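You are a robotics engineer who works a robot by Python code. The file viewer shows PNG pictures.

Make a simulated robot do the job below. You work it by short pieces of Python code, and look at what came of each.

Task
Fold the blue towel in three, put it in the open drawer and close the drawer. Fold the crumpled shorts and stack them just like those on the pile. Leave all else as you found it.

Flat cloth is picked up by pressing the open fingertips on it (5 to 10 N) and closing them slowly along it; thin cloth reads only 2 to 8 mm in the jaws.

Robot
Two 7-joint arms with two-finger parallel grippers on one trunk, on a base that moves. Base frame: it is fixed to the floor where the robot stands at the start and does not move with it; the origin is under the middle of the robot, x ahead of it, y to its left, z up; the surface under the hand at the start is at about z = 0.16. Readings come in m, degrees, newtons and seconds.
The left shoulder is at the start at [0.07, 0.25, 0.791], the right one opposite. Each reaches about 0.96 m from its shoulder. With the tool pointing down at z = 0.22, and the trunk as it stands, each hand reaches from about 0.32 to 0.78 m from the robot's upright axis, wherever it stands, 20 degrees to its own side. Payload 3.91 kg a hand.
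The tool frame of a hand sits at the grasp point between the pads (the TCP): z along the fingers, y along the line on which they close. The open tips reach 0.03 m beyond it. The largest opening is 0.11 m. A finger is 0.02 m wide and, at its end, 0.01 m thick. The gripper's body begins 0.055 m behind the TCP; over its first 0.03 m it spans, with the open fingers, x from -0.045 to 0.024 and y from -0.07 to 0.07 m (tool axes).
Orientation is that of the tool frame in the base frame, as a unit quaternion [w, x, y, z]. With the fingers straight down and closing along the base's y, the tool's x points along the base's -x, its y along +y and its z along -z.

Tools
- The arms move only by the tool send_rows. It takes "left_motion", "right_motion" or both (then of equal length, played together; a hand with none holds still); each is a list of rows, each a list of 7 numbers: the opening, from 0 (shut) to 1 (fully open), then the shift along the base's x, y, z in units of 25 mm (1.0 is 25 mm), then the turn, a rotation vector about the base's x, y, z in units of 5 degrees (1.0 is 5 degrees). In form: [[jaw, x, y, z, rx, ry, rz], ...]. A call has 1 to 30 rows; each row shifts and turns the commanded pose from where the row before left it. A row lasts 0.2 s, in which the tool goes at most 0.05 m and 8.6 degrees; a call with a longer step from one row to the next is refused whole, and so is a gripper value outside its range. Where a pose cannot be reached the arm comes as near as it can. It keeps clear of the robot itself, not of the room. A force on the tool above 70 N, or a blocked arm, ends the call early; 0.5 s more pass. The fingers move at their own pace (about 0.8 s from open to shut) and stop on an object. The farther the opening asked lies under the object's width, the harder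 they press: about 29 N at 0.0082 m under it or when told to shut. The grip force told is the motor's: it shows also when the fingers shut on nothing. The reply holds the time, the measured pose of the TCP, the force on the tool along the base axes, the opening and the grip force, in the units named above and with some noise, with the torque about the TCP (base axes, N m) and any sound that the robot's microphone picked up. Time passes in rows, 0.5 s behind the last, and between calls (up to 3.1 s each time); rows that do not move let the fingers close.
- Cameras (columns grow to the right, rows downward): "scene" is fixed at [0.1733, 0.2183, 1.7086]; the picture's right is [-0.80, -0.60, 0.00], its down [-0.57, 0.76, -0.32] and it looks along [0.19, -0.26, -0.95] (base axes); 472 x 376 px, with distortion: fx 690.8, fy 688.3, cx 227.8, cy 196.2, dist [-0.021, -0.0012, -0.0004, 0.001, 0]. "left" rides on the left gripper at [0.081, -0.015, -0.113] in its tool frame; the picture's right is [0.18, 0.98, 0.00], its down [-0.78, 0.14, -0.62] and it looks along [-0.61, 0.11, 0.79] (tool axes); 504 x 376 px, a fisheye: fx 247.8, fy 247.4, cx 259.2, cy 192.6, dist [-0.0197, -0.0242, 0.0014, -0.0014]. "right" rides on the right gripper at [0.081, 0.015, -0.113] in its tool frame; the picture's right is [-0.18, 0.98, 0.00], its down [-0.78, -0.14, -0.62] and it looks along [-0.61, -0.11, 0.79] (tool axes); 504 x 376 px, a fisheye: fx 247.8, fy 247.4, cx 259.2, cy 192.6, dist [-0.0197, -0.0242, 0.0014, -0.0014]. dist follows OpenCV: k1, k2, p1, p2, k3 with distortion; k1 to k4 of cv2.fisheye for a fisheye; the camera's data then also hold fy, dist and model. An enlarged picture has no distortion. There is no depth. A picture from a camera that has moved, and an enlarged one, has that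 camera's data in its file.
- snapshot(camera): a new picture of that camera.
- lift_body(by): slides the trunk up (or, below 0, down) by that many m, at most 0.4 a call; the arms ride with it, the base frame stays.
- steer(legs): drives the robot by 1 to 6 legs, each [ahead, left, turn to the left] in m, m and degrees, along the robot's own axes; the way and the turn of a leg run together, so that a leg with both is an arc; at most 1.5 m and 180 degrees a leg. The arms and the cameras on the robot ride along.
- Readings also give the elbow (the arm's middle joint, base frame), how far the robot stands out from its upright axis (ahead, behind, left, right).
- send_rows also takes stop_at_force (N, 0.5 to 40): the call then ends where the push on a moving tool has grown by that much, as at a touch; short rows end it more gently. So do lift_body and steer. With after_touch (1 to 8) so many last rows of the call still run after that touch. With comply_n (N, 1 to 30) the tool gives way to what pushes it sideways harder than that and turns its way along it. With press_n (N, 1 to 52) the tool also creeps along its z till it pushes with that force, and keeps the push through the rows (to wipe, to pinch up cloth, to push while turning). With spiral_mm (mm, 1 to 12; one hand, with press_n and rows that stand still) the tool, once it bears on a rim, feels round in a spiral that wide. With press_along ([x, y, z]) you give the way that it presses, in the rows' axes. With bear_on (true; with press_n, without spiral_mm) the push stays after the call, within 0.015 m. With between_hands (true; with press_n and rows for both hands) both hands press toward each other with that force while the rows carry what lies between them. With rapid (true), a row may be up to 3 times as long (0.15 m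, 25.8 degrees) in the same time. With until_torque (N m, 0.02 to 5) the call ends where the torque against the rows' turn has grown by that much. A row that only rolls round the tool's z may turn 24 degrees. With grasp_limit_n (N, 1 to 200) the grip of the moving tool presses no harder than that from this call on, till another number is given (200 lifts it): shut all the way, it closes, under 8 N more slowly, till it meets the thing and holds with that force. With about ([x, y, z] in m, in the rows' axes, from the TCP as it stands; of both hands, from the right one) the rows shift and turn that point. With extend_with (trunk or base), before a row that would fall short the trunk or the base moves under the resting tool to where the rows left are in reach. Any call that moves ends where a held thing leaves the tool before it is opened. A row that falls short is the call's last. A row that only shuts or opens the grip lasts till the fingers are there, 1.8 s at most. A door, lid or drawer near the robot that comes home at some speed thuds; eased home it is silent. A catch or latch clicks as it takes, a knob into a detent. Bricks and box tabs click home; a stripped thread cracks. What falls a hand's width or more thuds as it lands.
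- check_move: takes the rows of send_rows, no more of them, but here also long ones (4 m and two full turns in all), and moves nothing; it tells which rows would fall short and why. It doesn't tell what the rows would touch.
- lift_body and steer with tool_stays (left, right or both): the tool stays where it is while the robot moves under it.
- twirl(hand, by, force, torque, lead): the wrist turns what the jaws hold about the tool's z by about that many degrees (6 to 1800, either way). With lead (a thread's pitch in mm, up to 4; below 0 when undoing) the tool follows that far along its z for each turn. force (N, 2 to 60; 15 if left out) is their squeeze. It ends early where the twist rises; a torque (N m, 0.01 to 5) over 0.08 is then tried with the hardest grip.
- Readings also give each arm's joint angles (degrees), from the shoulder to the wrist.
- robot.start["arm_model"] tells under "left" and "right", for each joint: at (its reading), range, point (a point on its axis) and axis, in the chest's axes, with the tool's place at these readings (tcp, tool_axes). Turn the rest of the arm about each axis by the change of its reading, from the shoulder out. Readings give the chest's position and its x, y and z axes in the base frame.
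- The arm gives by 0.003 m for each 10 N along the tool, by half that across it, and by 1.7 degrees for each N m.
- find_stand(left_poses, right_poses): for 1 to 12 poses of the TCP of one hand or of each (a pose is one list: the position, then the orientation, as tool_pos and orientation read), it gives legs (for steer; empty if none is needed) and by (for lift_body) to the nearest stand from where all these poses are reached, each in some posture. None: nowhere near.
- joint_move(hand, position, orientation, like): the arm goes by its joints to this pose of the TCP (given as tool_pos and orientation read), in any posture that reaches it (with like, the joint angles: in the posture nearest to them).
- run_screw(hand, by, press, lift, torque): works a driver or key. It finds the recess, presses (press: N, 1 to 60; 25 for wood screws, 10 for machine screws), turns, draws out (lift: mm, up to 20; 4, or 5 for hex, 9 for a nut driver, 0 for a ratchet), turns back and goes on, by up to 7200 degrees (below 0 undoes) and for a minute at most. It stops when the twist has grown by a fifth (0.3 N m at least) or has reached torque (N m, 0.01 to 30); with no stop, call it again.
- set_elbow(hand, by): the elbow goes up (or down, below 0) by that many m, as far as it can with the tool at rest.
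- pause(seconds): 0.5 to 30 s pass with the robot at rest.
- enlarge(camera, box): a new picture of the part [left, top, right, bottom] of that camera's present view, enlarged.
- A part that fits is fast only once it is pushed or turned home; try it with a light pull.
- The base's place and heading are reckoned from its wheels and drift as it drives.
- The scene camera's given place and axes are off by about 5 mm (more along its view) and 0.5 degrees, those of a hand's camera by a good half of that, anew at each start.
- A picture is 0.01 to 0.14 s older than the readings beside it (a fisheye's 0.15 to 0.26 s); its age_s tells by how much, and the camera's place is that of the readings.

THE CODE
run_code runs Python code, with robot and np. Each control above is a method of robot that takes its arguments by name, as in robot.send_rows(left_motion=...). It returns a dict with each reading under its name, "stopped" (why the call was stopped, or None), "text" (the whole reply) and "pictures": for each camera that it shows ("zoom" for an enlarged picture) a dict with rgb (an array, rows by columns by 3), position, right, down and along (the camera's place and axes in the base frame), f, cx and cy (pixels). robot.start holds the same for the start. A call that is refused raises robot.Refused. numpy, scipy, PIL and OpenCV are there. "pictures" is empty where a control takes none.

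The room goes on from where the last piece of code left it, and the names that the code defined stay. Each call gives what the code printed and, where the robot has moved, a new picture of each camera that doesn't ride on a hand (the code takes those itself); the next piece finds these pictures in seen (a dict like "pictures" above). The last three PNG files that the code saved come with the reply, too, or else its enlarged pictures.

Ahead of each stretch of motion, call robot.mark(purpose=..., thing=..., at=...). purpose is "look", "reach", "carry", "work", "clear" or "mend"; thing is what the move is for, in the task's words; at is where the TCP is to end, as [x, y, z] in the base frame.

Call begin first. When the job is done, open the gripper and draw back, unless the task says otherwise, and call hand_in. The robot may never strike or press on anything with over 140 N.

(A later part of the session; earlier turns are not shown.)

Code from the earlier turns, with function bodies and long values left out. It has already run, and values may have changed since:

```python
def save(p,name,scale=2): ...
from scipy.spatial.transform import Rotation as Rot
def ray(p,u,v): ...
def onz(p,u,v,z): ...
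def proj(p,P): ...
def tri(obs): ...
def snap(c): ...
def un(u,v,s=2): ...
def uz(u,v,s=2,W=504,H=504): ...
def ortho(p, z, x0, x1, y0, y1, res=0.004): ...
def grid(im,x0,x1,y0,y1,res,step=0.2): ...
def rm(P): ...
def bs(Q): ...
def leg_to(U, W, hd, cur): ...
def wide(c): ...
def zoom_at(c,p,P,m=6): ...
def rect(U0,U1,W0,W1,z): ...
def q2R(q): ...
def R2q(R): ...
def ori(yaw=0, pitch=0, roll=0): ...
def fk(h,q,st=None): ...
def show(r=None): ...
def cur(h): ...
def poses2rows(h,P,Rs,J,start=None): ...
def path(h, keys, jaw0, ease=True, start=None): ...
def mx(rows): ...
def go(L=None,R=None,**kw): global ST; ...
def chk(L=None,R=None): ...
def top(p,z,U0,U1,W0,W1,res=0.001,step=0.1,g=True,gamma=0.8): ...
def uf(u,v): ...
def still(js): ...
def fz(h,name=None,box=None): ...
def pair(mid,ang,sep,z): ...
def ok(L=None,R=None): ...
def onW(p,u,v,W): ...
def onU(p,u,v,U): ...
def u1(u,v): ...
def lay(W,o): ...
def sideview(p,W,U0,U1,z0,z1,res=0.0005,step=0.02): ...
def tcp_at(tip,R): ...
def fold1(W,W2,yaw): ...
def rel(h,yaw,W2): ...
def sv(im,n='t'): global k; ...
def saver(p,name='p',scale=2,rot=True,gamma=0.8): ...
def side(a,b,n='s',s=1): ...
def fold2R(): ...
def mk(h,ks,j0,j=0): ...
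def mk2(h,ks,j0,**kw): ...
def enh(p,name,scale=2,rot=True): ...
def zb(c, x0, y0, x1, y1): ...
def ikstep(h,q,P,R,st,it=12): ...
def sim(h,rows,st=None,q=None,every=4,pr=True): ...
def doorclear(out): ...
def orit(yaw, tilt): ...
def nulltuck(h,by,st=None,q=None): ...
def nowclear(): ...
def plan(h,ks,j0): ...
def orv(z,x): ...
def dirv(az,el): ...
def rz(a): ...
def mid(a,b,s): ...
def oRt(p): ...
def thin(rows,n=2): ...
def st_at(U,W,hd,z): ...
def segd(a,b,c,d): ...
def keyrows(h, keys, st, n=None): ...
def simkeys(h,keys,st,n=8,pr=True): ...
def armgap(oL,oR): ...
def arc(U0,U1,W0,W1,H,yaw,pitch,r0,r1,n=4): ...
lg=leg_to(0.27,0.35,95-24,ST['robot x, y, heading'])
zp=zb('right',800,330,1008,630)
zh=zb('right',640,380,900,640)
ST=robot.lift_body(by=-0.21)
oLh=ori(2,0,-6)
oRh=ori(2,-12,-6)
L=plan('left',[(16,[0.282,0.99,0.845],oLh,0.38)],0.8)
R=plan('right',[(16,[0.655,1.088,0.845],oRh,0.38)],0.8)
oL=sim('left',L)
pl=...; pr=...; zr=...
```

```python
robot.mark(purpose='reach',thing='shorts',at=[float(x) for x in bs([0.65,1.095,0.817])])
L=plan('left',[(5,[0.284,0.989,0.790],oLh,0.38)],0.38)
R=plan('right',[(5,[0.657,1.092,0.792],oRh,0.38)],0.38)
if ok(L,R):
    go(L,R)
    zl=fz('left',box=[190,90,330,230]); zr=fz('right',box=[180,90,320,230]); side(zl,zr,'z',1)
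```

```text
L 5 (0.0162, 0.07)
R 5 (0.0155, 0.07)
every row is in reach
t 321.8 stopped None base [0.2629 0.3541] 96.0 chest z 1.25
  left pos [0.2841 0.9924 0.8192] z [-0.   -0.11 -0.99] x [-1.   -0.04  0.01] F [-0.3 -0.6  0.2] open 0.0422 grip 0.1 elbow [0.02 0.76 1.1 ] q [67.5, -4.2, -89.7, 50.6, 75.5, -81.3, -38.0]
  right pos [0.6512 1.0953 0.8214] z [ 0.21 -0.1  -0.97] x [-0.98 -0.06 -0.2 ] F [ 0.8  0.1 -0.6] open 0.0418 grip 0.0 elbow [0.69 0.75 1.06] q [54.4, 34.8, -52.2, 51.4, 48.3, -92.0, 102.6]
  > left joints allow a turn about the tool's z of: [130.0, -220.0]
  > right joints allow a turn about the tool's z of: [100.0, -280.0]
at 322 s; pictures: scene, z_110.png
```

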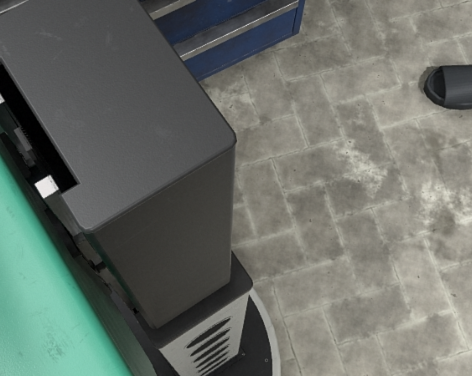

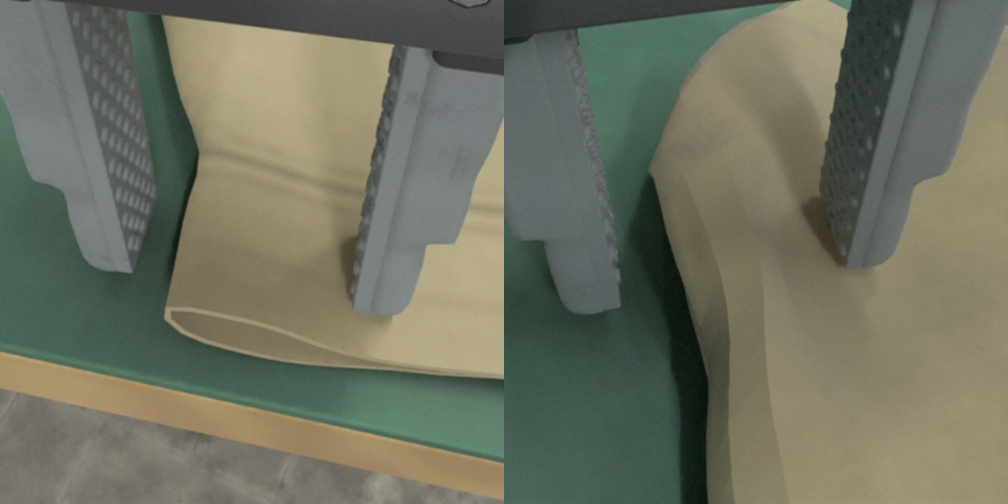

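```python
def scoop(d,js=(0.38,0.38,0.31,0.24,0.17,0.10,0.04,0,0)):
    rows=[]; j0=js[0]; d=bs(d)
    for j in js:
        s=d*(j0-j)*0.055*0.9/0.025; rows.append([float(j),float(s[0]),float(s[1]),float(s[2]),0,0,0]); j0=j
    return rows
S=scoop(np.array([0,-1.,0]))
go(S,S,press_n=5)
zl=fz('left',box=[190,90,330,230]); zr=fz('right',box=[180,90,320,230]); side(zl,zr,'z',1)
```

```text
t 323.8 stopped None base [0.263  0.3542] 96.1 chest z 1.2501
  left pos [0.2845 0.9744 0.8153] z [-0.  -0.1 -1. ] x [-1.   -0.04  0.01] F [-0.   4.   5.5] open 0.0081 grip 29.1 elbow [0.   0.76 1.09] q [66.6, -2.2, -90.1, 55.9, 74.0, -81.2, -34.7]
  right pos [0.6523 1.0767 0.8138] z [ 0.2  -0.1  -0.97] x [-0.98 -0.05 -0.2 ] F [-0.2  4.2  5.1] open 0.0026 grip 29.2 elbow [0.7  0.74 1.06] q [51.3, 37.2, -51.2, 56.6, 48.8, -92.3, 105.1]
  > left joints allow a turn about the tool's z of: [130.0, -210.0]
  > right joints allow a turn about the tool's z of: [70.0, -280.0]
at 324 s; pictures: scene, z_111.png
```

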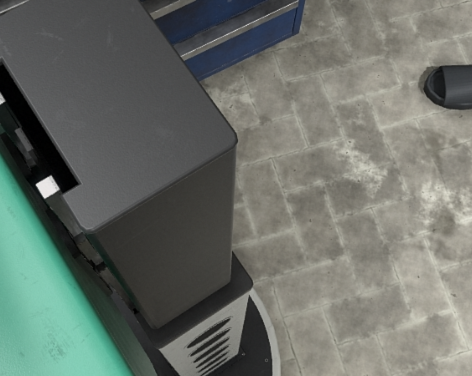

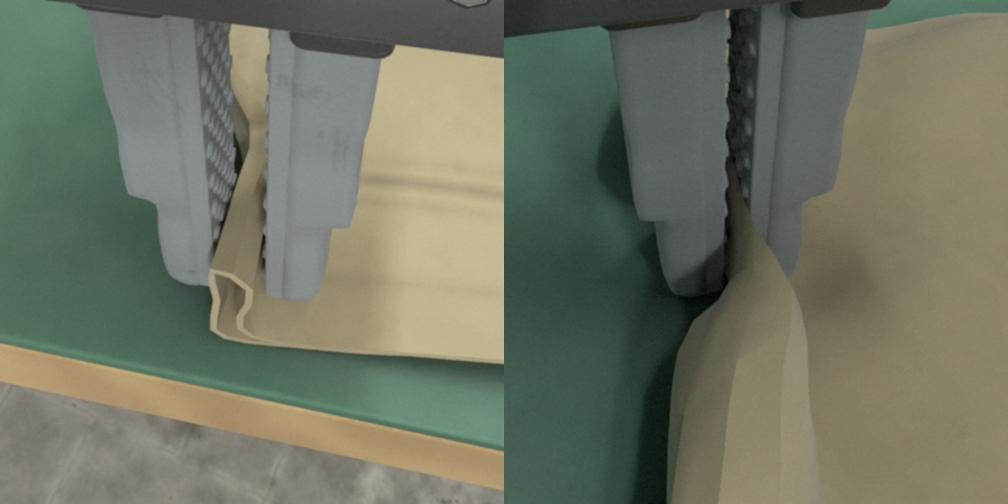

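```python
kL1=[(5,[0.2845,1.03,0.812],ori(2,0,2),0),(10,[0.2845,0.97,0.897],ori(2,0,5),0)]
kR1=[(5,[0.658,1.132,0.825],ori(2,-12,5),0),(10,[0.658,1.0,0.99],ori(2,-10,6),0)]
L=plan('left',kL1,0); R=plan('right',kR1,0); chk(L,R)
oL=sim('left',L,every=5); oR=sim('right',R,every=5)
def endq(h,rows,st=None,q=None):
    st=st or ST; q=np.array(q if q is not None else st[h+'_joint angles'],float); p,a,P,R=fk(h,q,st)
    for r in rows:
        P=P+np.array(r[1:4])*0.025; R=Rot.from_rotvec(np.radians(np.array(r[4:])*5)).as_matrix()@R; q,e=ikstep(h,q,P,R,st)
    return q
for back in (0.2,0.24):
    s2=st_at(0.263,0.354-back,96,1.25); s2['left_joint angles']=endq('left',L); s2['right_joint angles']=endq('right',R)
    simkeys('left',[([0.2845,0.715,0.80],ori(2,0,25))],s2); simkeys('right',[([0.658,0.70,0.94],ori(2,-8,15)),([0.658,0.62,0.80],ori(2,-8,25))],s2)
```

```text
L 10 (0.0295, 1.5)
R 10 (0.0603, 2.16)
every row is in reach
  left 5 elbow [0.02 0.77 1.11] wrist [0.28 1.02 1.03] [ 70.  -5. -90.  50.  71. -77. -38.] 0.0001
  left 10 elbow [-0.04  0.78  1.15] wrist [0.28 0.95 1.12] [ 75.   5. -89.  76.  70. -84. -22.] 0.0002
  right 5 elbow [0.7  0.75 1.07] wrist [0.61 1.11 1.04] [ 55.  37. -50.  56.  45. -86. 106.] 0.0
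  right 10 elbow [0.81 0.67 1.11] wrist [0.62 0.98 1.21] [  50.   57.  -41.   98.   58. -106.  121.] 0.0
  left [0.28 0.72 0.8 ] elbow [-0.07  0.56  1.09] wrist [0.28 0.62 1.  ] [  67.    8. -101.   92.   40.  -75.    1.] 0.0
  right [0.66 0.7  0.94] elbow [0.87 0.37 1.15] wrist [0.63 0.64 1.15] [ 29.  73. -37. 120.  58. -87. 134.] 0.0
  right [0.66 0.62 0.8 ] elbow [0.89 0.32 1.15] wrist [0.63 0.53 1.  ] [  6.  78. -46. 125.  26. -62. 156.] 0.0
  left [0.28 0.72 0.8 ] elbow [-0.06  0.52  1.09] wrist [0.28 0.62 1.  ] [  67.    7. -100.   85.   43.  -72.   -5.] 0.0
  right [0.66 0.7  0.94] elbow [0.86 0.35 1.12] wrist [0.63 0.64 1.15] [ 34.  67. -38. 113.  56. -89. 130.] 0.0
  right [0.66 0.62 0.8 ] elbow [0.88 0.29 1.13] wrist [0.63 0.53 1.  ] [ 10.  73. -44. 120.  30. -63. 150.] 0.0
at 324 s; pictures: scene
```

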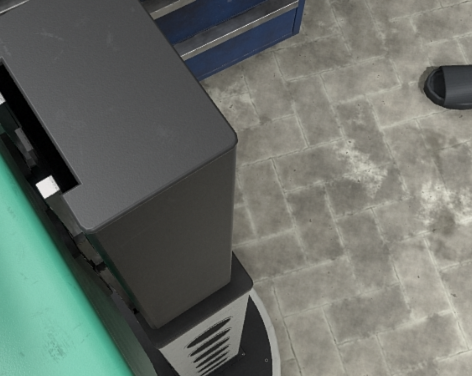

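```python
pl=snap('left'); pr=snap('right')
saver(pl,'l'); saver(pr,'r')
za=zb('right',820,0,1008,300); zc=zb('left',780,0,1008,300); side(zc,za,'z',1); print(za['rgb'].shape,zc['rgb'].shape)
```

```text
(504, 504, 3) (504, 504, 3)
at 324 s; pictures: l_112.png, r_113.png, z_114.png
```

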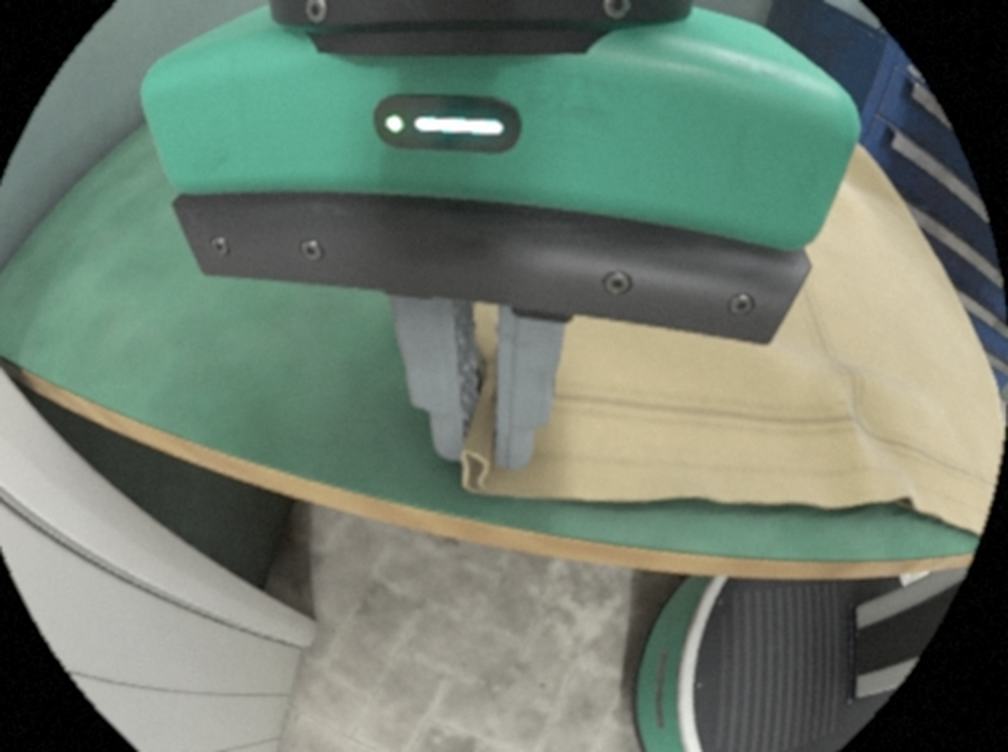

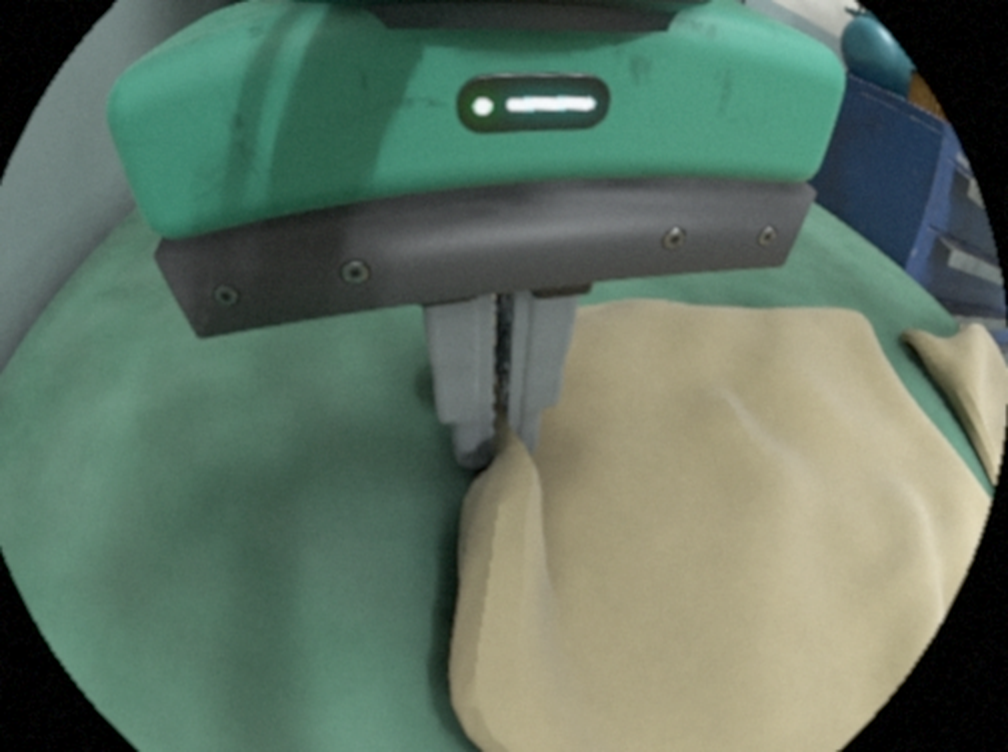

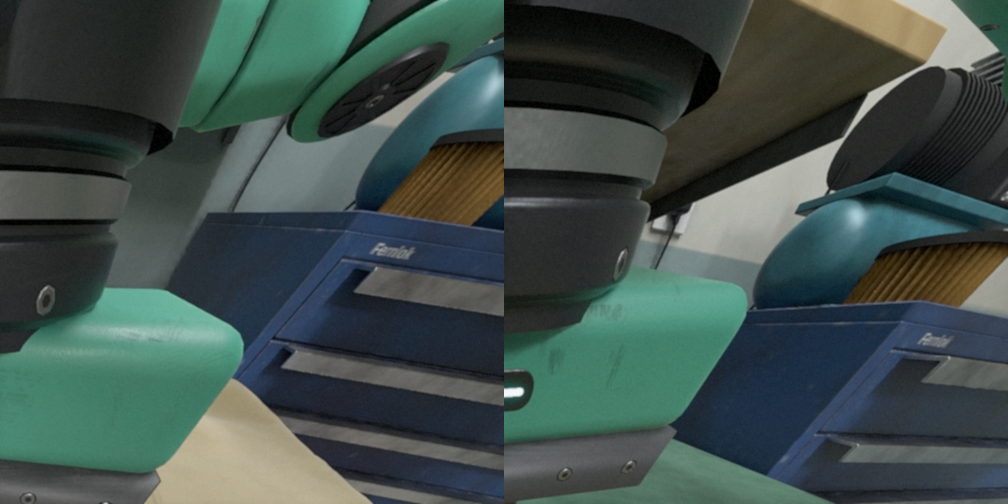

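```python
def u1(u,v): return uz(u,v,1)
def T2(a,b): 
    x,e=tri([(zc,*u1(*a)),(za,*u1(b[0]-504,b[1]))]); return rm(x).round(3),e
print('chest corner',T2((357,212),(916,303)))
print('filter top, far tangent',T2((431,143),(880,250)))
print('shelf corner ray',[rm(onz(za,*u1(920-504,66),z)).round(3) for z in (1.11,1.125)])
for W_ in (0.45,0.4,0.35,0.3):
    print(W_,'filter near top',rm(onW(za,*u1(960-504,233),W_)) if 'onW' in globals() else None, 'motor',rm(onW(za,*u1(935-504,68),W_)))
```

```text
chest corner (array([0.839, 0.585, 0.966]), [0.0017, 0.0017])
filter top, far tangent (array([0.974, 0.483, 1.034]), [0.0022, 0.0022])
shelf corner ray [array([0.919, 0.661, 1.11 ]), array([0.946, 0.629, 1.125])]
0.45 filter near top [0.6666 0.7894 1.0413] motor [0.8018 0.8496 1.1995]
0.4 filter near top [0.7138 0.7557 1.0517] motor [0.8595 0.8205 1.2221]
0.35 filter near top [0.761  0.722  1.0621] motor [0.9171 0.7914 1.2448]
0.3 filter near top [0.8082 0.6882 1.0725] motor [0.9747 0.7624 1.2674]
at 324 s; pictures: none, as the robot has not moved
```

```python
robot.mark(purpose='work',thing='shorts',at=[float(x) for x in bs([0.655,0.61,0.83])])
ST=robot.lift_body(by=0.15); show()
pl=snap('left'); pr=snap('right')
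saver(pl,'l'); saver(pr,'r')
sv(np.hstack([top(wide('left'),0.787,0.2,0.85,0.5,1.15,0.0012,0.05),top(wide('right'),0.787,0.2,0.85,0.5,1.15,0.0012,0.05)]),'top')
```

```text
t 326.2 stopped None base [0.2629 0.3541] 96.0 chest z 1.3998
  left pos [0.285  0.9726 0.9623] z [-0.   -0.1  -0.99] x [-1.   -0.03  0.01] F [ 0.7 -1.1 -0.9] open 0.0078 grip 28.1 elbow [0.   0.76 1.24] q [66.4, -2.1, -90.1, 56.2, 74.1, -81.3, -34.6]
  right pos [0.6533 1.0751 0.9597] z [ 0.2  -0.11 -0.97] x [-0.98 -0.05 -0.2 ] F [ 0.  -0.1 -1.2] open 0.0026 grip 28.7 elbow [0.7  0.74 1.2 ] q [51.0, 37.2, -51.3, 56.6, 48.8, -92.3, 105.1]
at 327 s; pictures: scene, l_115.png, r_116.png, top_117.png
```

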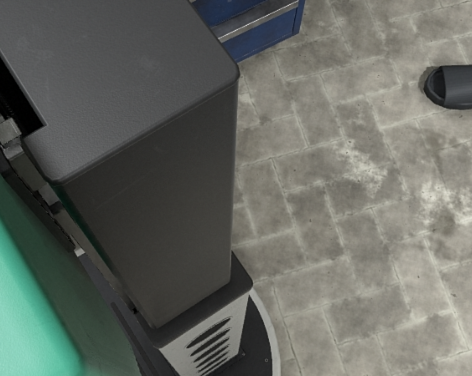

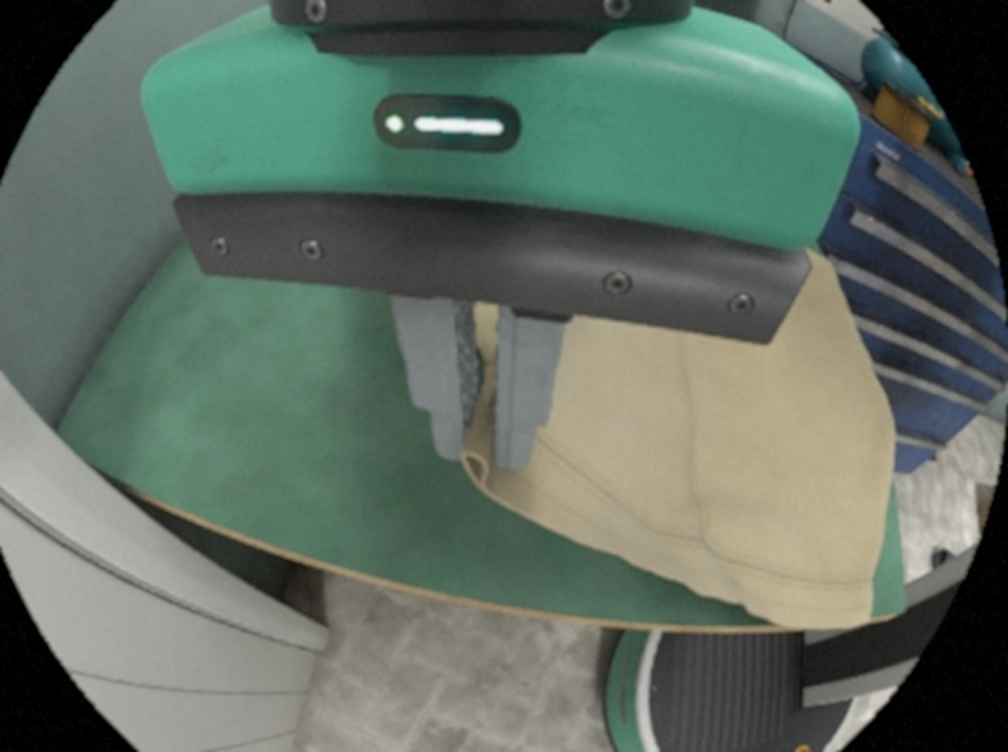

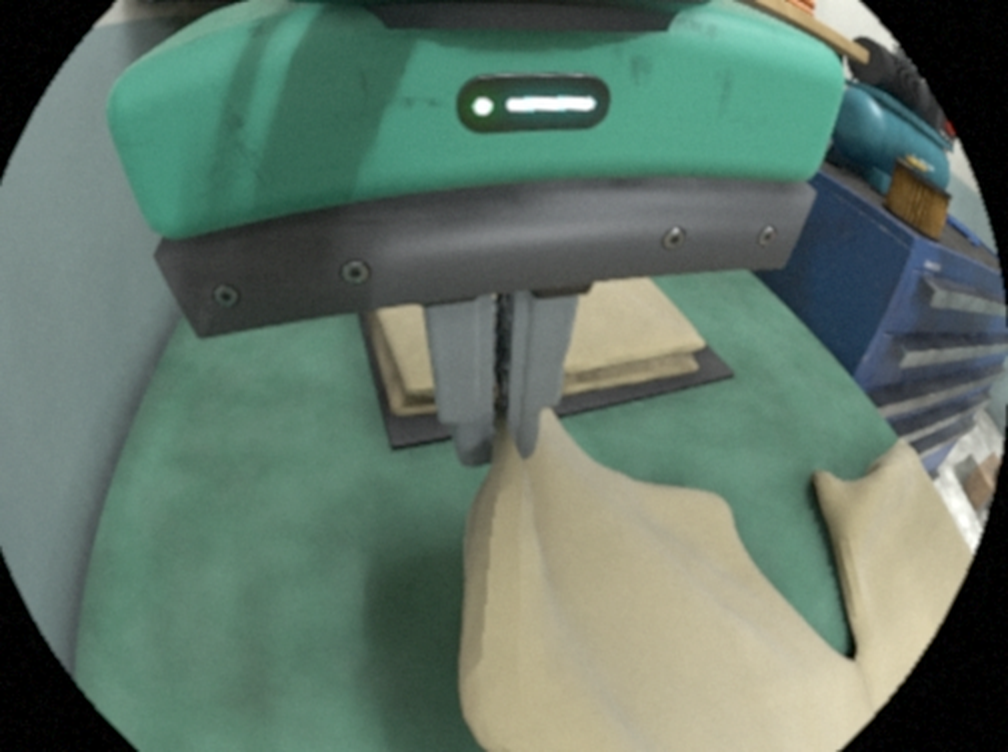

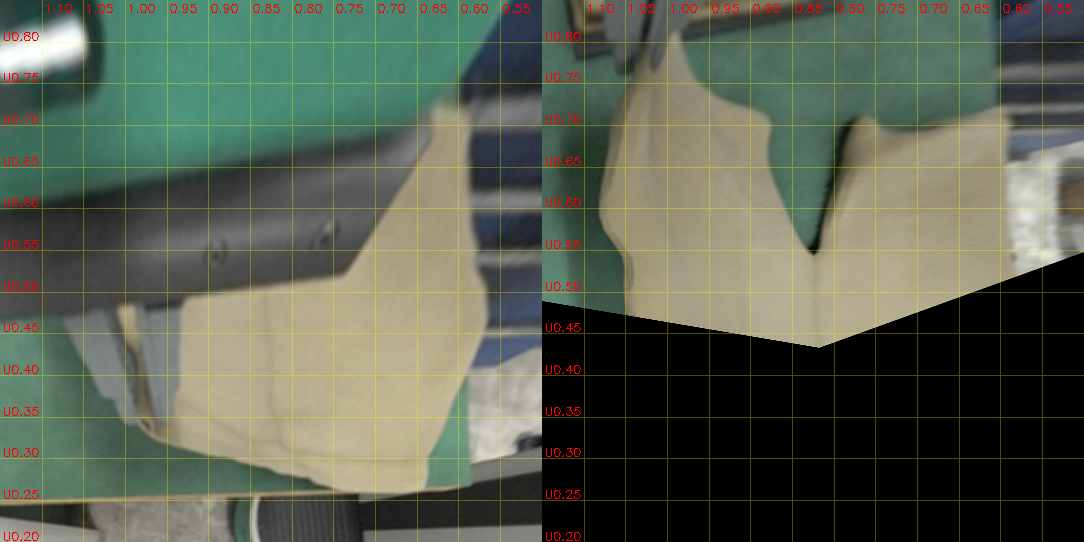

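```python
L=plan('left',[(6,[0.288,1.035,0.925],ori(2,0,2),0)],0); R=plan('right',[(6,[0.661,1.14,0.932],ori(2,-12,6),0)],0)
if ok(L,R):
    go(L,R)
    pl=snap('left'); pr=snap('right')
    side(pl,pr,'s',1)
    sv(np.hstack([top(wide('left'),0.787,0.2,0.85,0.5,1.15,0.0012,0.05),top(wide('right'),0.787,0.2,0.85,0.5,1.15,0.0012,0.05)]),'top')
```

```text
L 6 (0.0149, 1.33)
R 6 (0.0149, 2.04)
every row is in reach
t 329.3 stopped None base [0.2629 0.3541] 96.0 chest z 1.3998
  left pos [0.2862 1.0341 0.9563] z [ 0.    0.03 -1.  ] x [-1.   -0.04 -0.  ] F [ 0.5 -0.7 -0.7] open 0.0078 grip 28.4 elbow [0.04 0.76 1.25] q [67.0, -7.2, -89.5, 43.3, 69.9, -74.4, -41.0]
  right pos [0.6549 1.1371 0.9628] z [ 0.21  0.11 -0.97] x [-0.98 -0.02 -0.21] F [-0.1  0.1 -1.5] open 0.0026 grip 29.3 elbow [0.68 0.75 1.21] q [53.6, 33.8, -50.3, 49.6, 43.3, -79.8, 103.9]
  > left joints allow a turn about the tool's z of: [130.0, -220.0]
  > right joints allow a turn about the tool's z of: [100.0, -280.0]
at 330 s; pictures: scene, s_118.png, top_119.png
```

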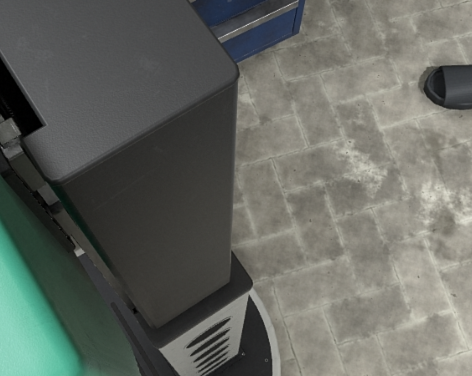

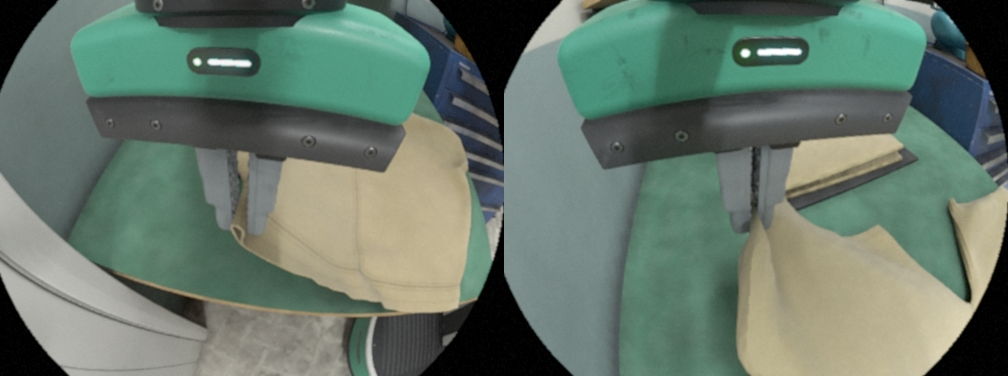

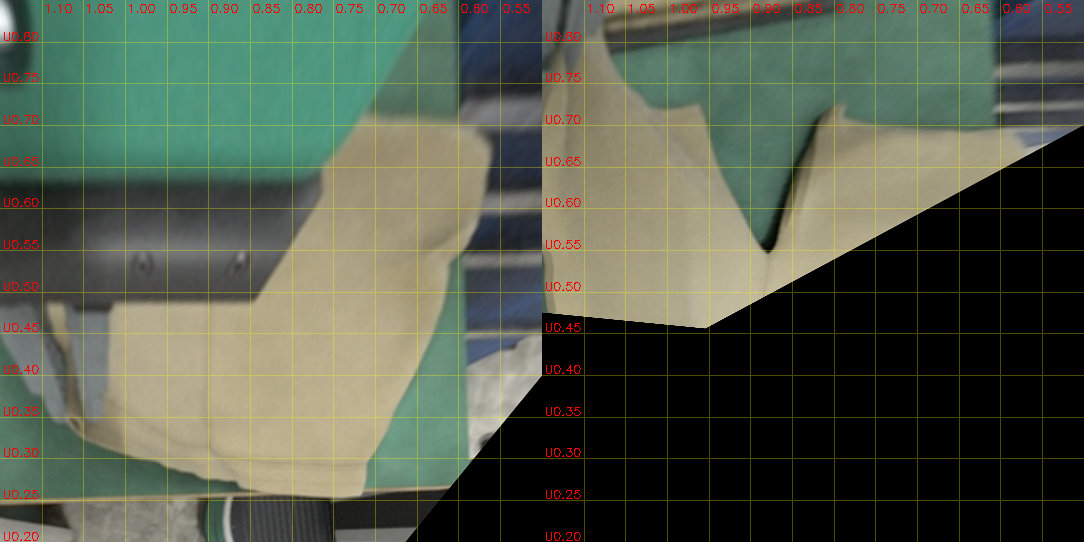

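```python
lg=leg_to(0.258,0.184,ST['robot x, y, heading'][2],ST['robot x, y, heading']); print(lg)
ST=robot.steer(legs=[lg]); show()
pl=snap('left'); pr=snap('right')
saver(pl,'l'); saver(pr,'r')
sv(np.hstack([top(wide('left'),0.787,0.2,0.85,0.5,1.15,0.0012,0.05),top(wide('right'),0.787,0.2,0.85,0.5,1.15,0.0012,0.05)]),'top')
```

```text
[-0.16860437979204787, 0.022673848032159084, 0.0]
t 331.9 stopped None base [0.2578 0.1811] 96.4 chest z 1.3997
  left pos [0.2796 0.8634 0.9563] z [ 0.    0.03 -1.  ] x [-1.   -0.04 -0.  ] F [ 0.9  0.4 -0.4] open 0.0067 grip 24.4 elbow [0.03 0.59 1.25] q [67.0, -7.3, -89.5, 43.1, 69.9, -74.4, -41.1]
  right pos [0.6477 0.9677 0.9624] z [ 0.21  0.11 -0.97] x [-0.98 -0.02 -0.21] F [ 0.7  0.4 -0.9] open 0.0026 grip 28.8 elbow [0.68 0.58 1.21] q [53.6, 33.7, -50.3, 49.4, 43.2, -79.7, 103.8]
at 333 s; pictures: scene, l_120.png, r_121.png, top_122.png
```

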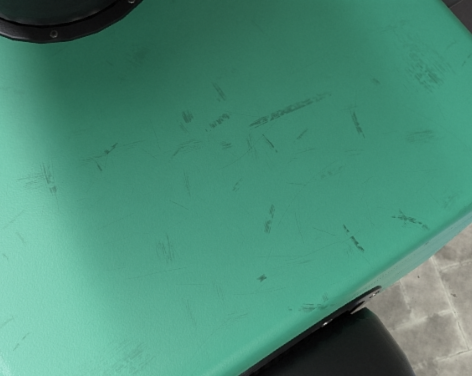

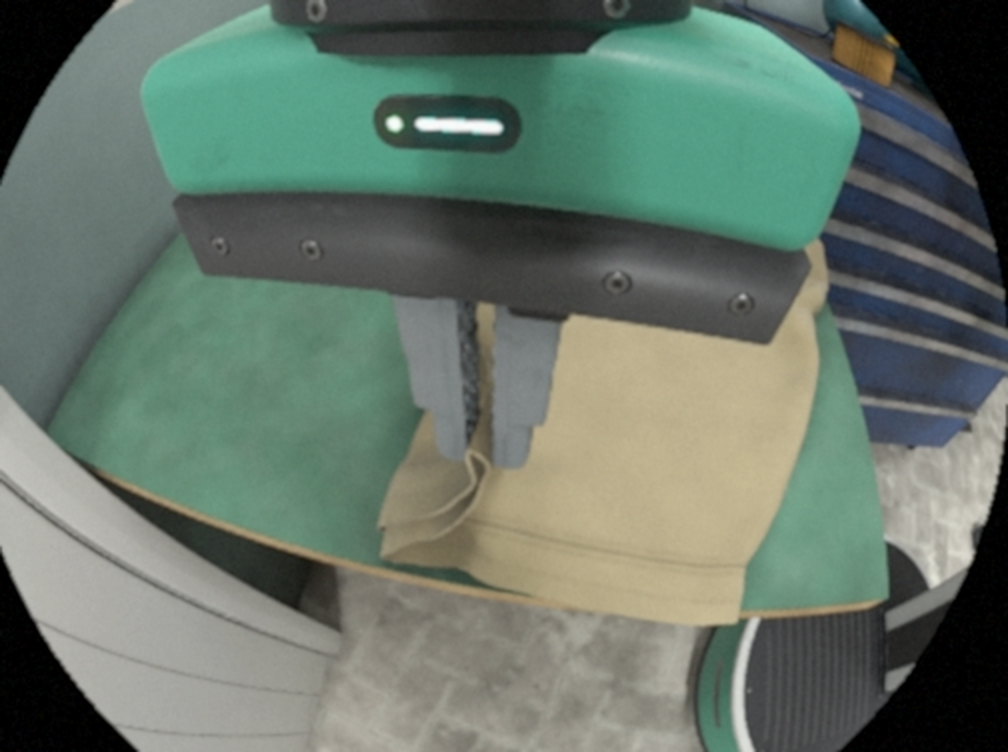

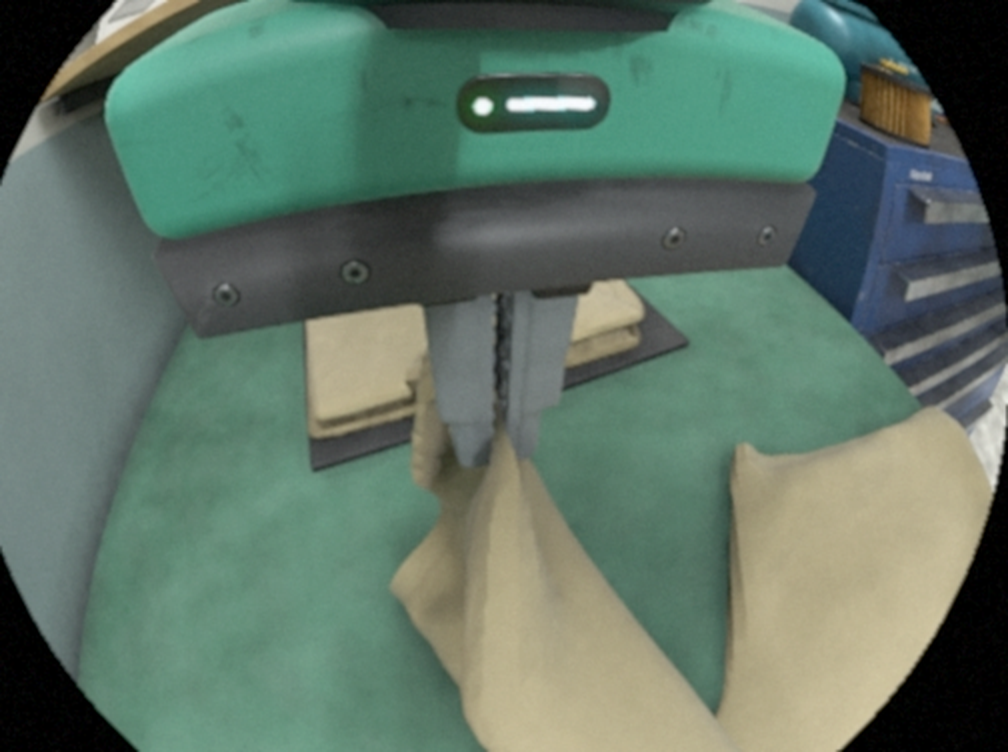

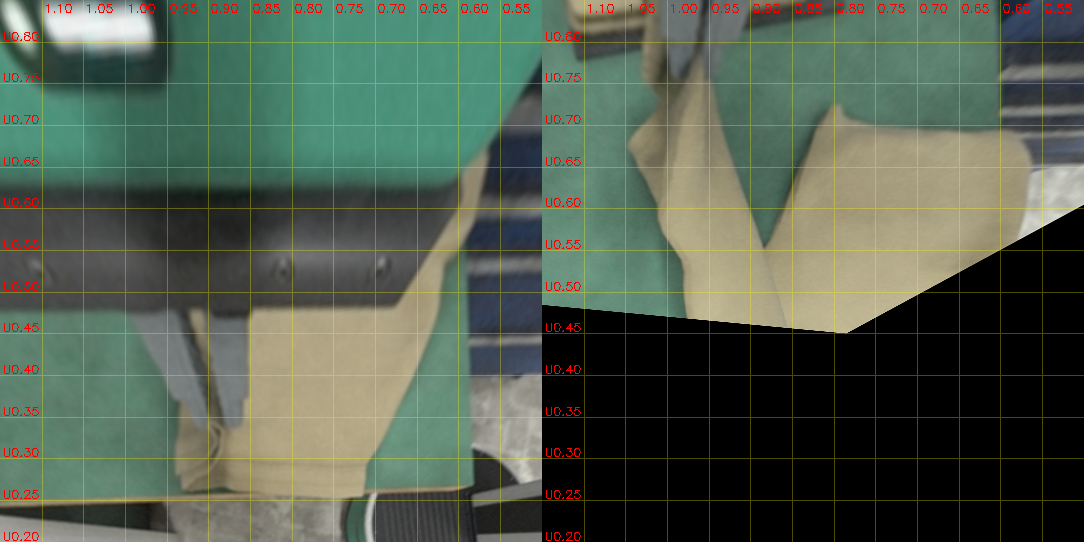

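```python
L=plan('left',[(6,[0.279,0.835,0.912],ori(2,0,12),0),(11,[0.277,0.79,0.865],ori(2,0,22),0),(16,[0.276,0.762,0.812],ori(2,0,30),0)],0)
R=plan('right',[(6,[0.65,0.845,0.99],ori(2,-10,14),0),(11,[0.646,0.715,0.935],ori(2,-6,22),0),(16,[0.642,0.635,0.825],ori(0,-3,30),0)],0)
oR=sim('right',R,every=2); oL=sim('left',L,every=8)
el=np.array([p[3] for p in oR]); print(el[:,0].max(),el[:,2].min())
if ok(L,R) and el[:,2].min()>1.17:
    go(L,R)
    pl=snap('left'); pr=snap('right')
    saver(pl,'l'); saver(pr,'r')
    sv(np.hstack([top(wide('left'),0.79,0.2,0.85,0.5,1.15,0.0012,0.05),top(wide('right'),0.79,0.2,0.85,0.5,1.15,0.0012,0.05)]),'top')
```

```text
right 2 elbow [0.71 0.56 1.2 ] wrist [0.61 0.91 1.16] [ 50.  39. -49.  61.  44. -81. 109.] 0.0
  right 4 elbow [0.76 0.52 1.2 ] wrist [0.61 0.85 1.19] [ 43.  47. -47.  79.  45. -84. 117.] 0.0
  right 6 elbow [0.8  0.47 1.21] wrist [0.61 0.79 1.2 ] [ 37.  55. -44.  94.  46. -84. 124.] 0.0
  right 8 elbow [0.83 0.43 1.23] wrist [0.62 0.73 1.19] [ 28.  62. -43. 104.  45. -78. 131.] 0.0
  right 10 elbow [0.86 0.39 1.25] wrist [0.62 0.66 1.16] [ 18.  67. -43. 112.  40. -69. 139.] 0.0
  right 12 elbow [0.87 0.36 1.25] wrist [0.62 0.6  1.12] [  9.  70. -44. 116.  31. -60. 148.] 0.0
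  right 14 elbow [0.86 0.34 1.24] wrist [0.63 0.55 1.05] [ -0.  68. -46. 114.  16. -52. 158.] 0.0
  right 16 elbow [0.86 0.32 1.22] wrist [0.63 0.52 1.02] [ -5.  66. -45. 111.   6. -47. 164.] 0.0
  left 8 elbow [-0.03  0.58  1.22] wrist [0.28 0.76 1.11] [ 64.   2. -97.  68.  53. -67. -19.] 0.0
  left 16 elbow [-0.04  0.55  1.17] wrist [0.28 0.65 1.  ] [  55.    4. -106.   74.   25.  -62.    3.] 0.0
0.8671358033271387 1.201347555335766
L 16 (0.0167, 2.0)
R 16 (0.0366, 1.79)
every row is in reach
t 336.7 stopped None base [0.2579 0.1813] 96.4 chest z 1.3994
  left pos [0.2761 0.746  0.8382] z [ 0.    0.5  -0.87] x [-1.   -0.03 -0.02] F [ 0.1 -0.6  0.6] open 0.003 grip 28.6 elbow [-0.04  0.54  1.17] q [54.8, 4.3, -105.2, 73.6, 24.9, -61.6, 1.7]
  right pos [0.6404 0.6195 0.8517] z [ 0.05  0.5  -0.86] x [-1.    0.03 -0.04] F [ 1.6  1.9 -0.8] open 0.0026 grip 29.1 elbow [0.86 0.31 1.22] q [-8.3, 64.8, -41.4, 110.8, 7.0, -46.7, 161.4]
  > left joints allow a turn about the tool's z of: [200.0, -210.0]
  > right joints allow a turn about the tool's z of: [110.0, -360.0]
at 337 s; pictures: scene, l_123.png, r_124.png, top_125.png
```

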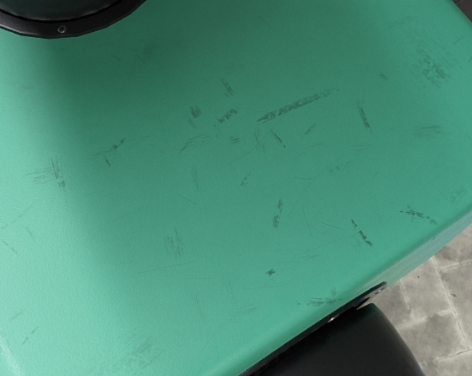

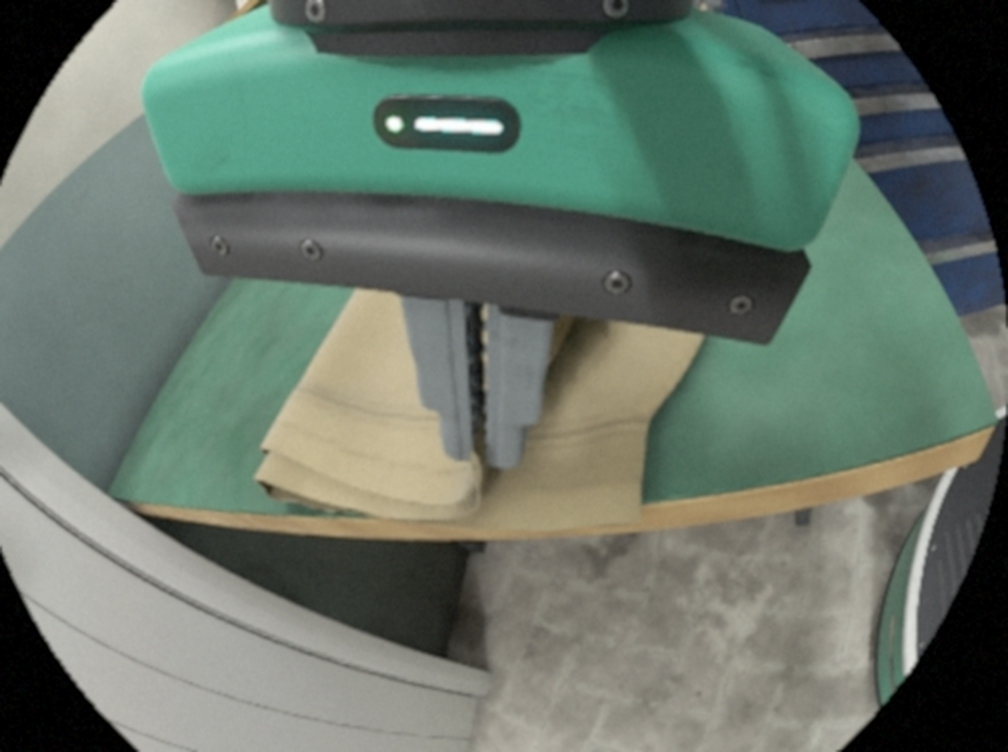

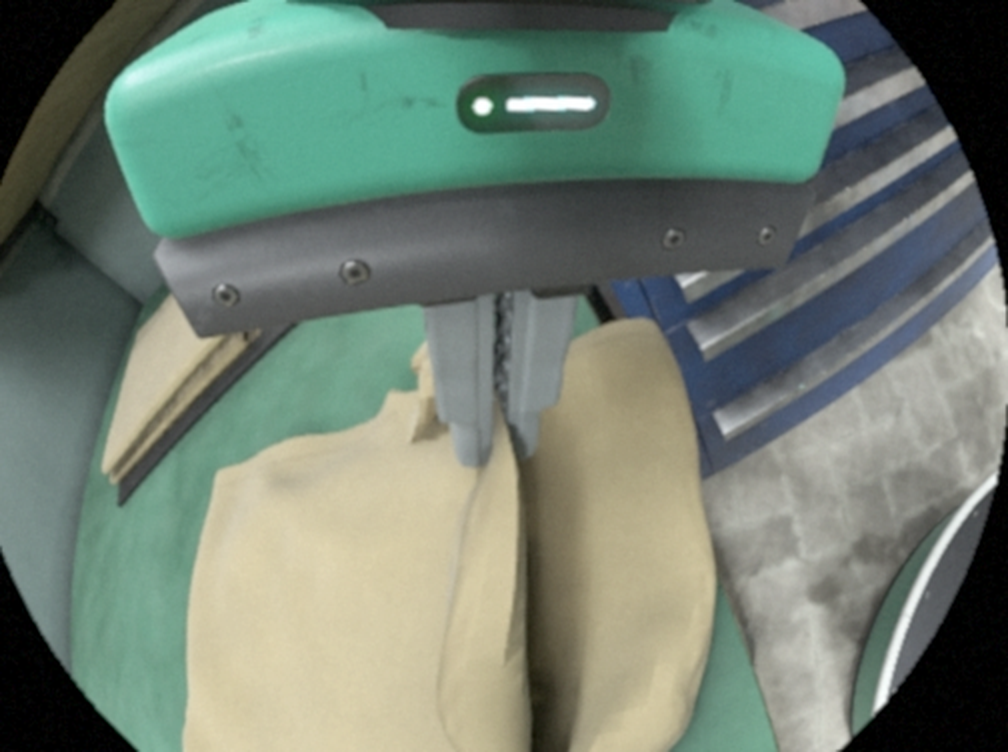

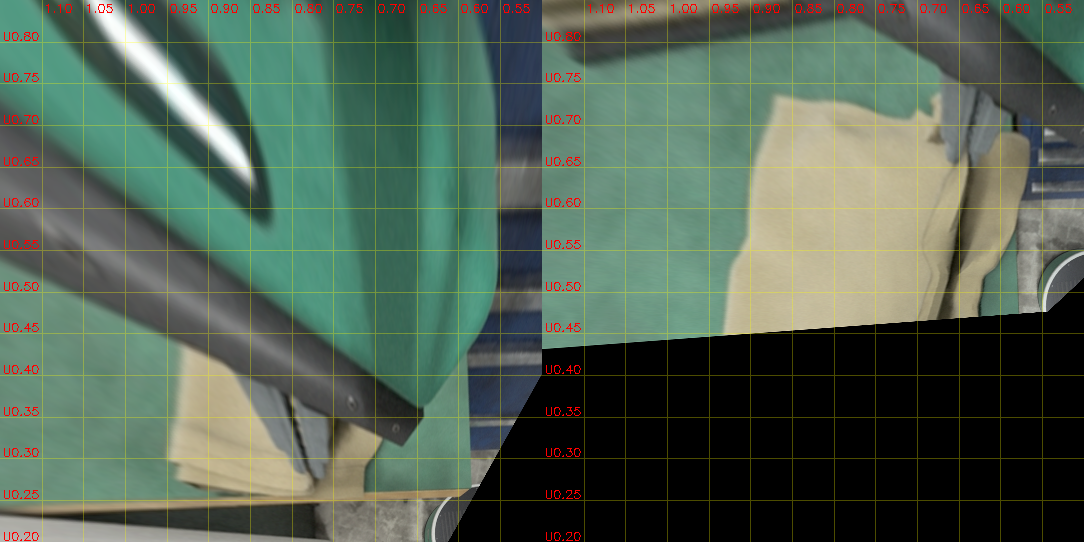

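```python
zl=zb('left',230,260,700,600); zr=zb('right',330,260,760,700); saver(zl,'zl'); saver(zr,'zr')
for nm,uv,z in (('A',(640,522),0.787),('fold',(258,483),0.80),('tip',(480,465),0.812)): print(nm,rm(onz(pl,*uf(*uv),z)))
```

```text
A [0.2545 0.7147 0.787 ]
fold [0.2661 0.9123 0.8   ]
tip [0.2655 0.7614 0.812 ]
at 337 s; pictures: zl_126.png, zr_127.png
```

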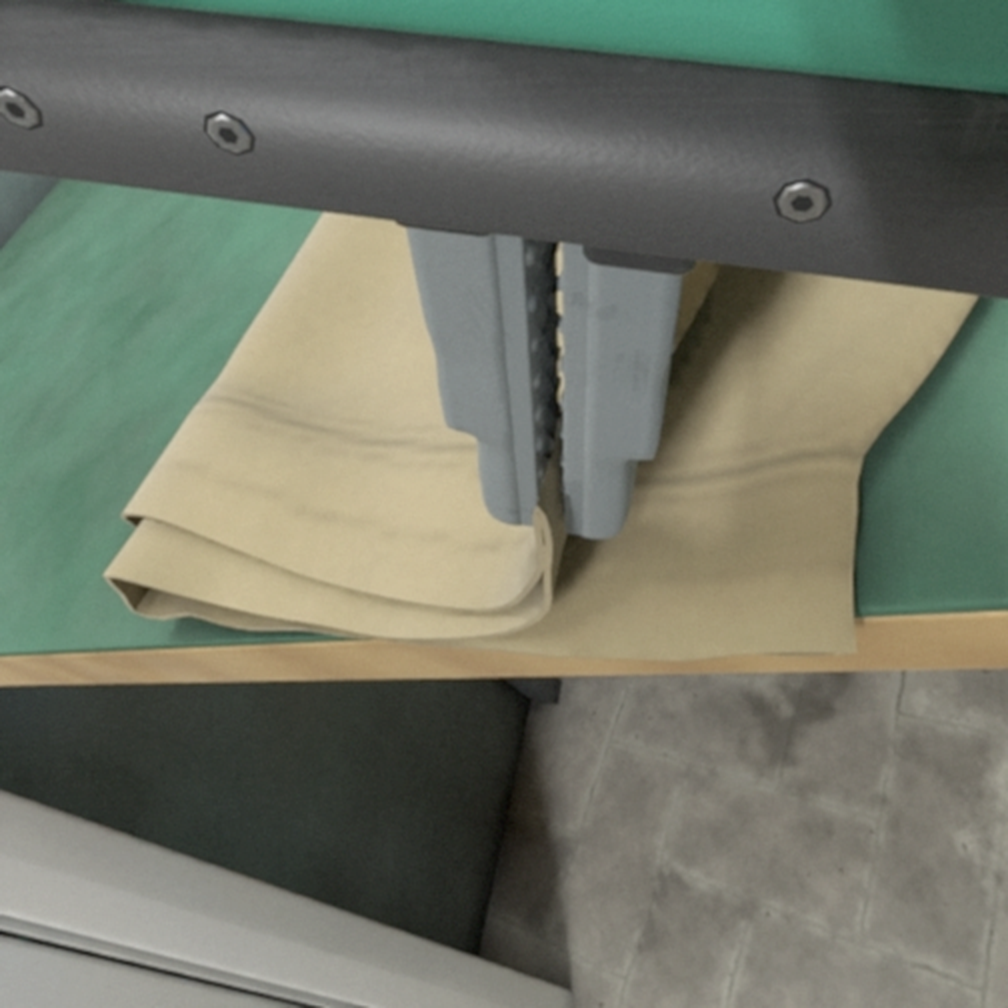

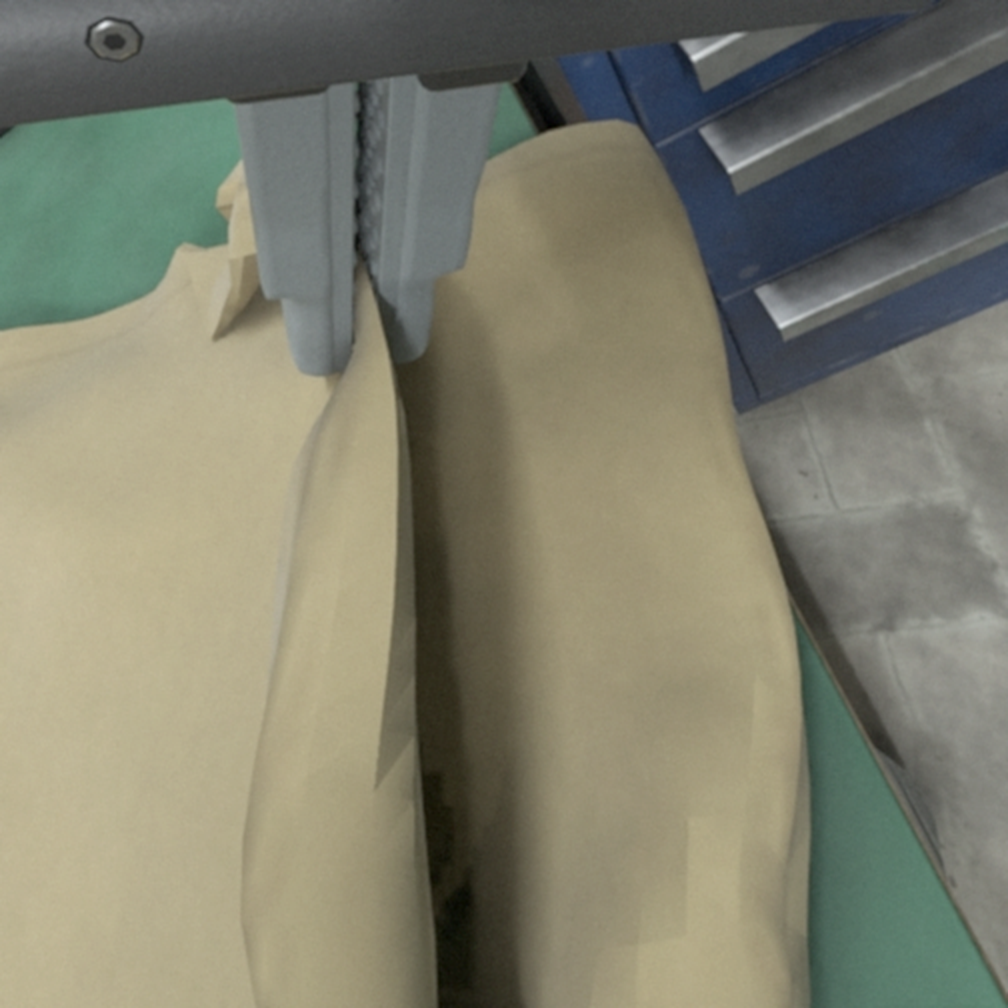

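```python
L=plan('left',[(3,[0.276,0.749,0.801],ori(2,0,26),0),(8,[0.276,0.705,0.801],ori(2,0,8),0.3),(10,[0.276,0.675,0.81],ori(2,0,4),0.3),(15,[0.27,0.69,0.93],ori(2,0,4),0.4)],0)
R=plan('right',[(3,[0.640,0.612,0.809],ori(0,-3,26),0),(8,[0.64,0.565,0.806],ori(8,-3,8),0.3),(10,[0.64,0.545,0.815],ori(10,-3,4),0.3),(15,[0.63,0.62,0.91],ori(10,-3,4),0.3)],0)
oR=sim('right',R,every=2)
el=np.array([p[3] for p in oR]); print(el[:,0].max(),el[:,2].min())
if ok(L,R) and el[:,2].min()>1.17:
    go(L,R)
    pl=snap('left'); pr=snap('right')
    saver(pl,'l'); saver(pr,'r')
    sv(np.hstack([top(wide('left'),0.79,0.2,0.85,0.5,1.15,0.0012,0.05),top(wide('right'),0.79,0.2,0.85,0.5,1.15,0.0012,0.05)]),'top')
```

```text
right 2 elbow [0.86 0.31 1.21] wrist [0.63 0.52 1.01] [ -8.  64. -43. 110.   9. -47. 160.] 0.0001
  right 4 elbow [0.86 0.31 1.22] wrist [0.63 0.52 1.01] [ -6.  66. -45. 111.  15. -49. 156.] 0.0
  right 6 elbow [0.86 0.33 1.23] wrist [0.63 0.53 1.02] [ -3.  67. -48. 111.  25. -52. 148.] 0.0
  right 8 elbow [0.86 0.33 1.23] wrist [0.63 0.53 1.03] [ -0.  67. -50. 111.  34. -56. 140.] 0.0
  right 10 elbow [0.87 0.33 1.24] wrist [0.63 0.53 1.04] [  0.  69. -51. 113.  38. -58. 137.] 0.0
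  right 12 elbow [0.87 0.35 1.26] wrist [0.62 0.55 1.07] [  4.  71. -49. 116.  43. -63. 135.] 0.0
  right 14 elbow [0.87 0.36 1.26] wrist [0.62 0.6  1.12] [ 10.  71. -46. 117.  50. -69. 132.] 0.0
  right 15 elbow [0.87 0.36 1.26] wrist [0.62 0.6  1.13] [ 11.  71. -46. 117.  51. -71. 131.] 0.0
0.8705962150016051 1.2138529844414476
L 15 (0.0342, 3.6)
R 15 (0.0347, 4.01)
every row is in reach
t 340.7 stopped None base [0.2579 0.1813] 96.4 chest z 1.3998
  left pos [0.2703 0.6888 0.9596] z [-0.    0.07 -1.  ] x [-1.   -0.03  0.  ] F [ 0.  -0.3  0.2] open 0.0451 grip 0.1 elbow [-0.08  0.57  1.22] q [63.9, 9.2, -96.0, 88.9, 59.8, -79.2, -10.5]
  right pos [0.6283 0.6176 0.94  ] z [ 0.05  0.07 -1.  ] x [-0.98 -0.17 -0.06] F [ 0.5  0.4 -0.4] open 0.0337 grip 0.2 elbow [0.86 0.35 1.25] q [6.1, 69.4, -39.4, 117.4, 49.8, -72.5, 129.3]
  > left joints allow a turn about the tool's z of: [170.0, -220.0]
  > right joints allow a turn about the tool's z of: [120.0, -310.0]
at 341 s; pictures: scene, l_128.png, r_129.png, top_130.png
```

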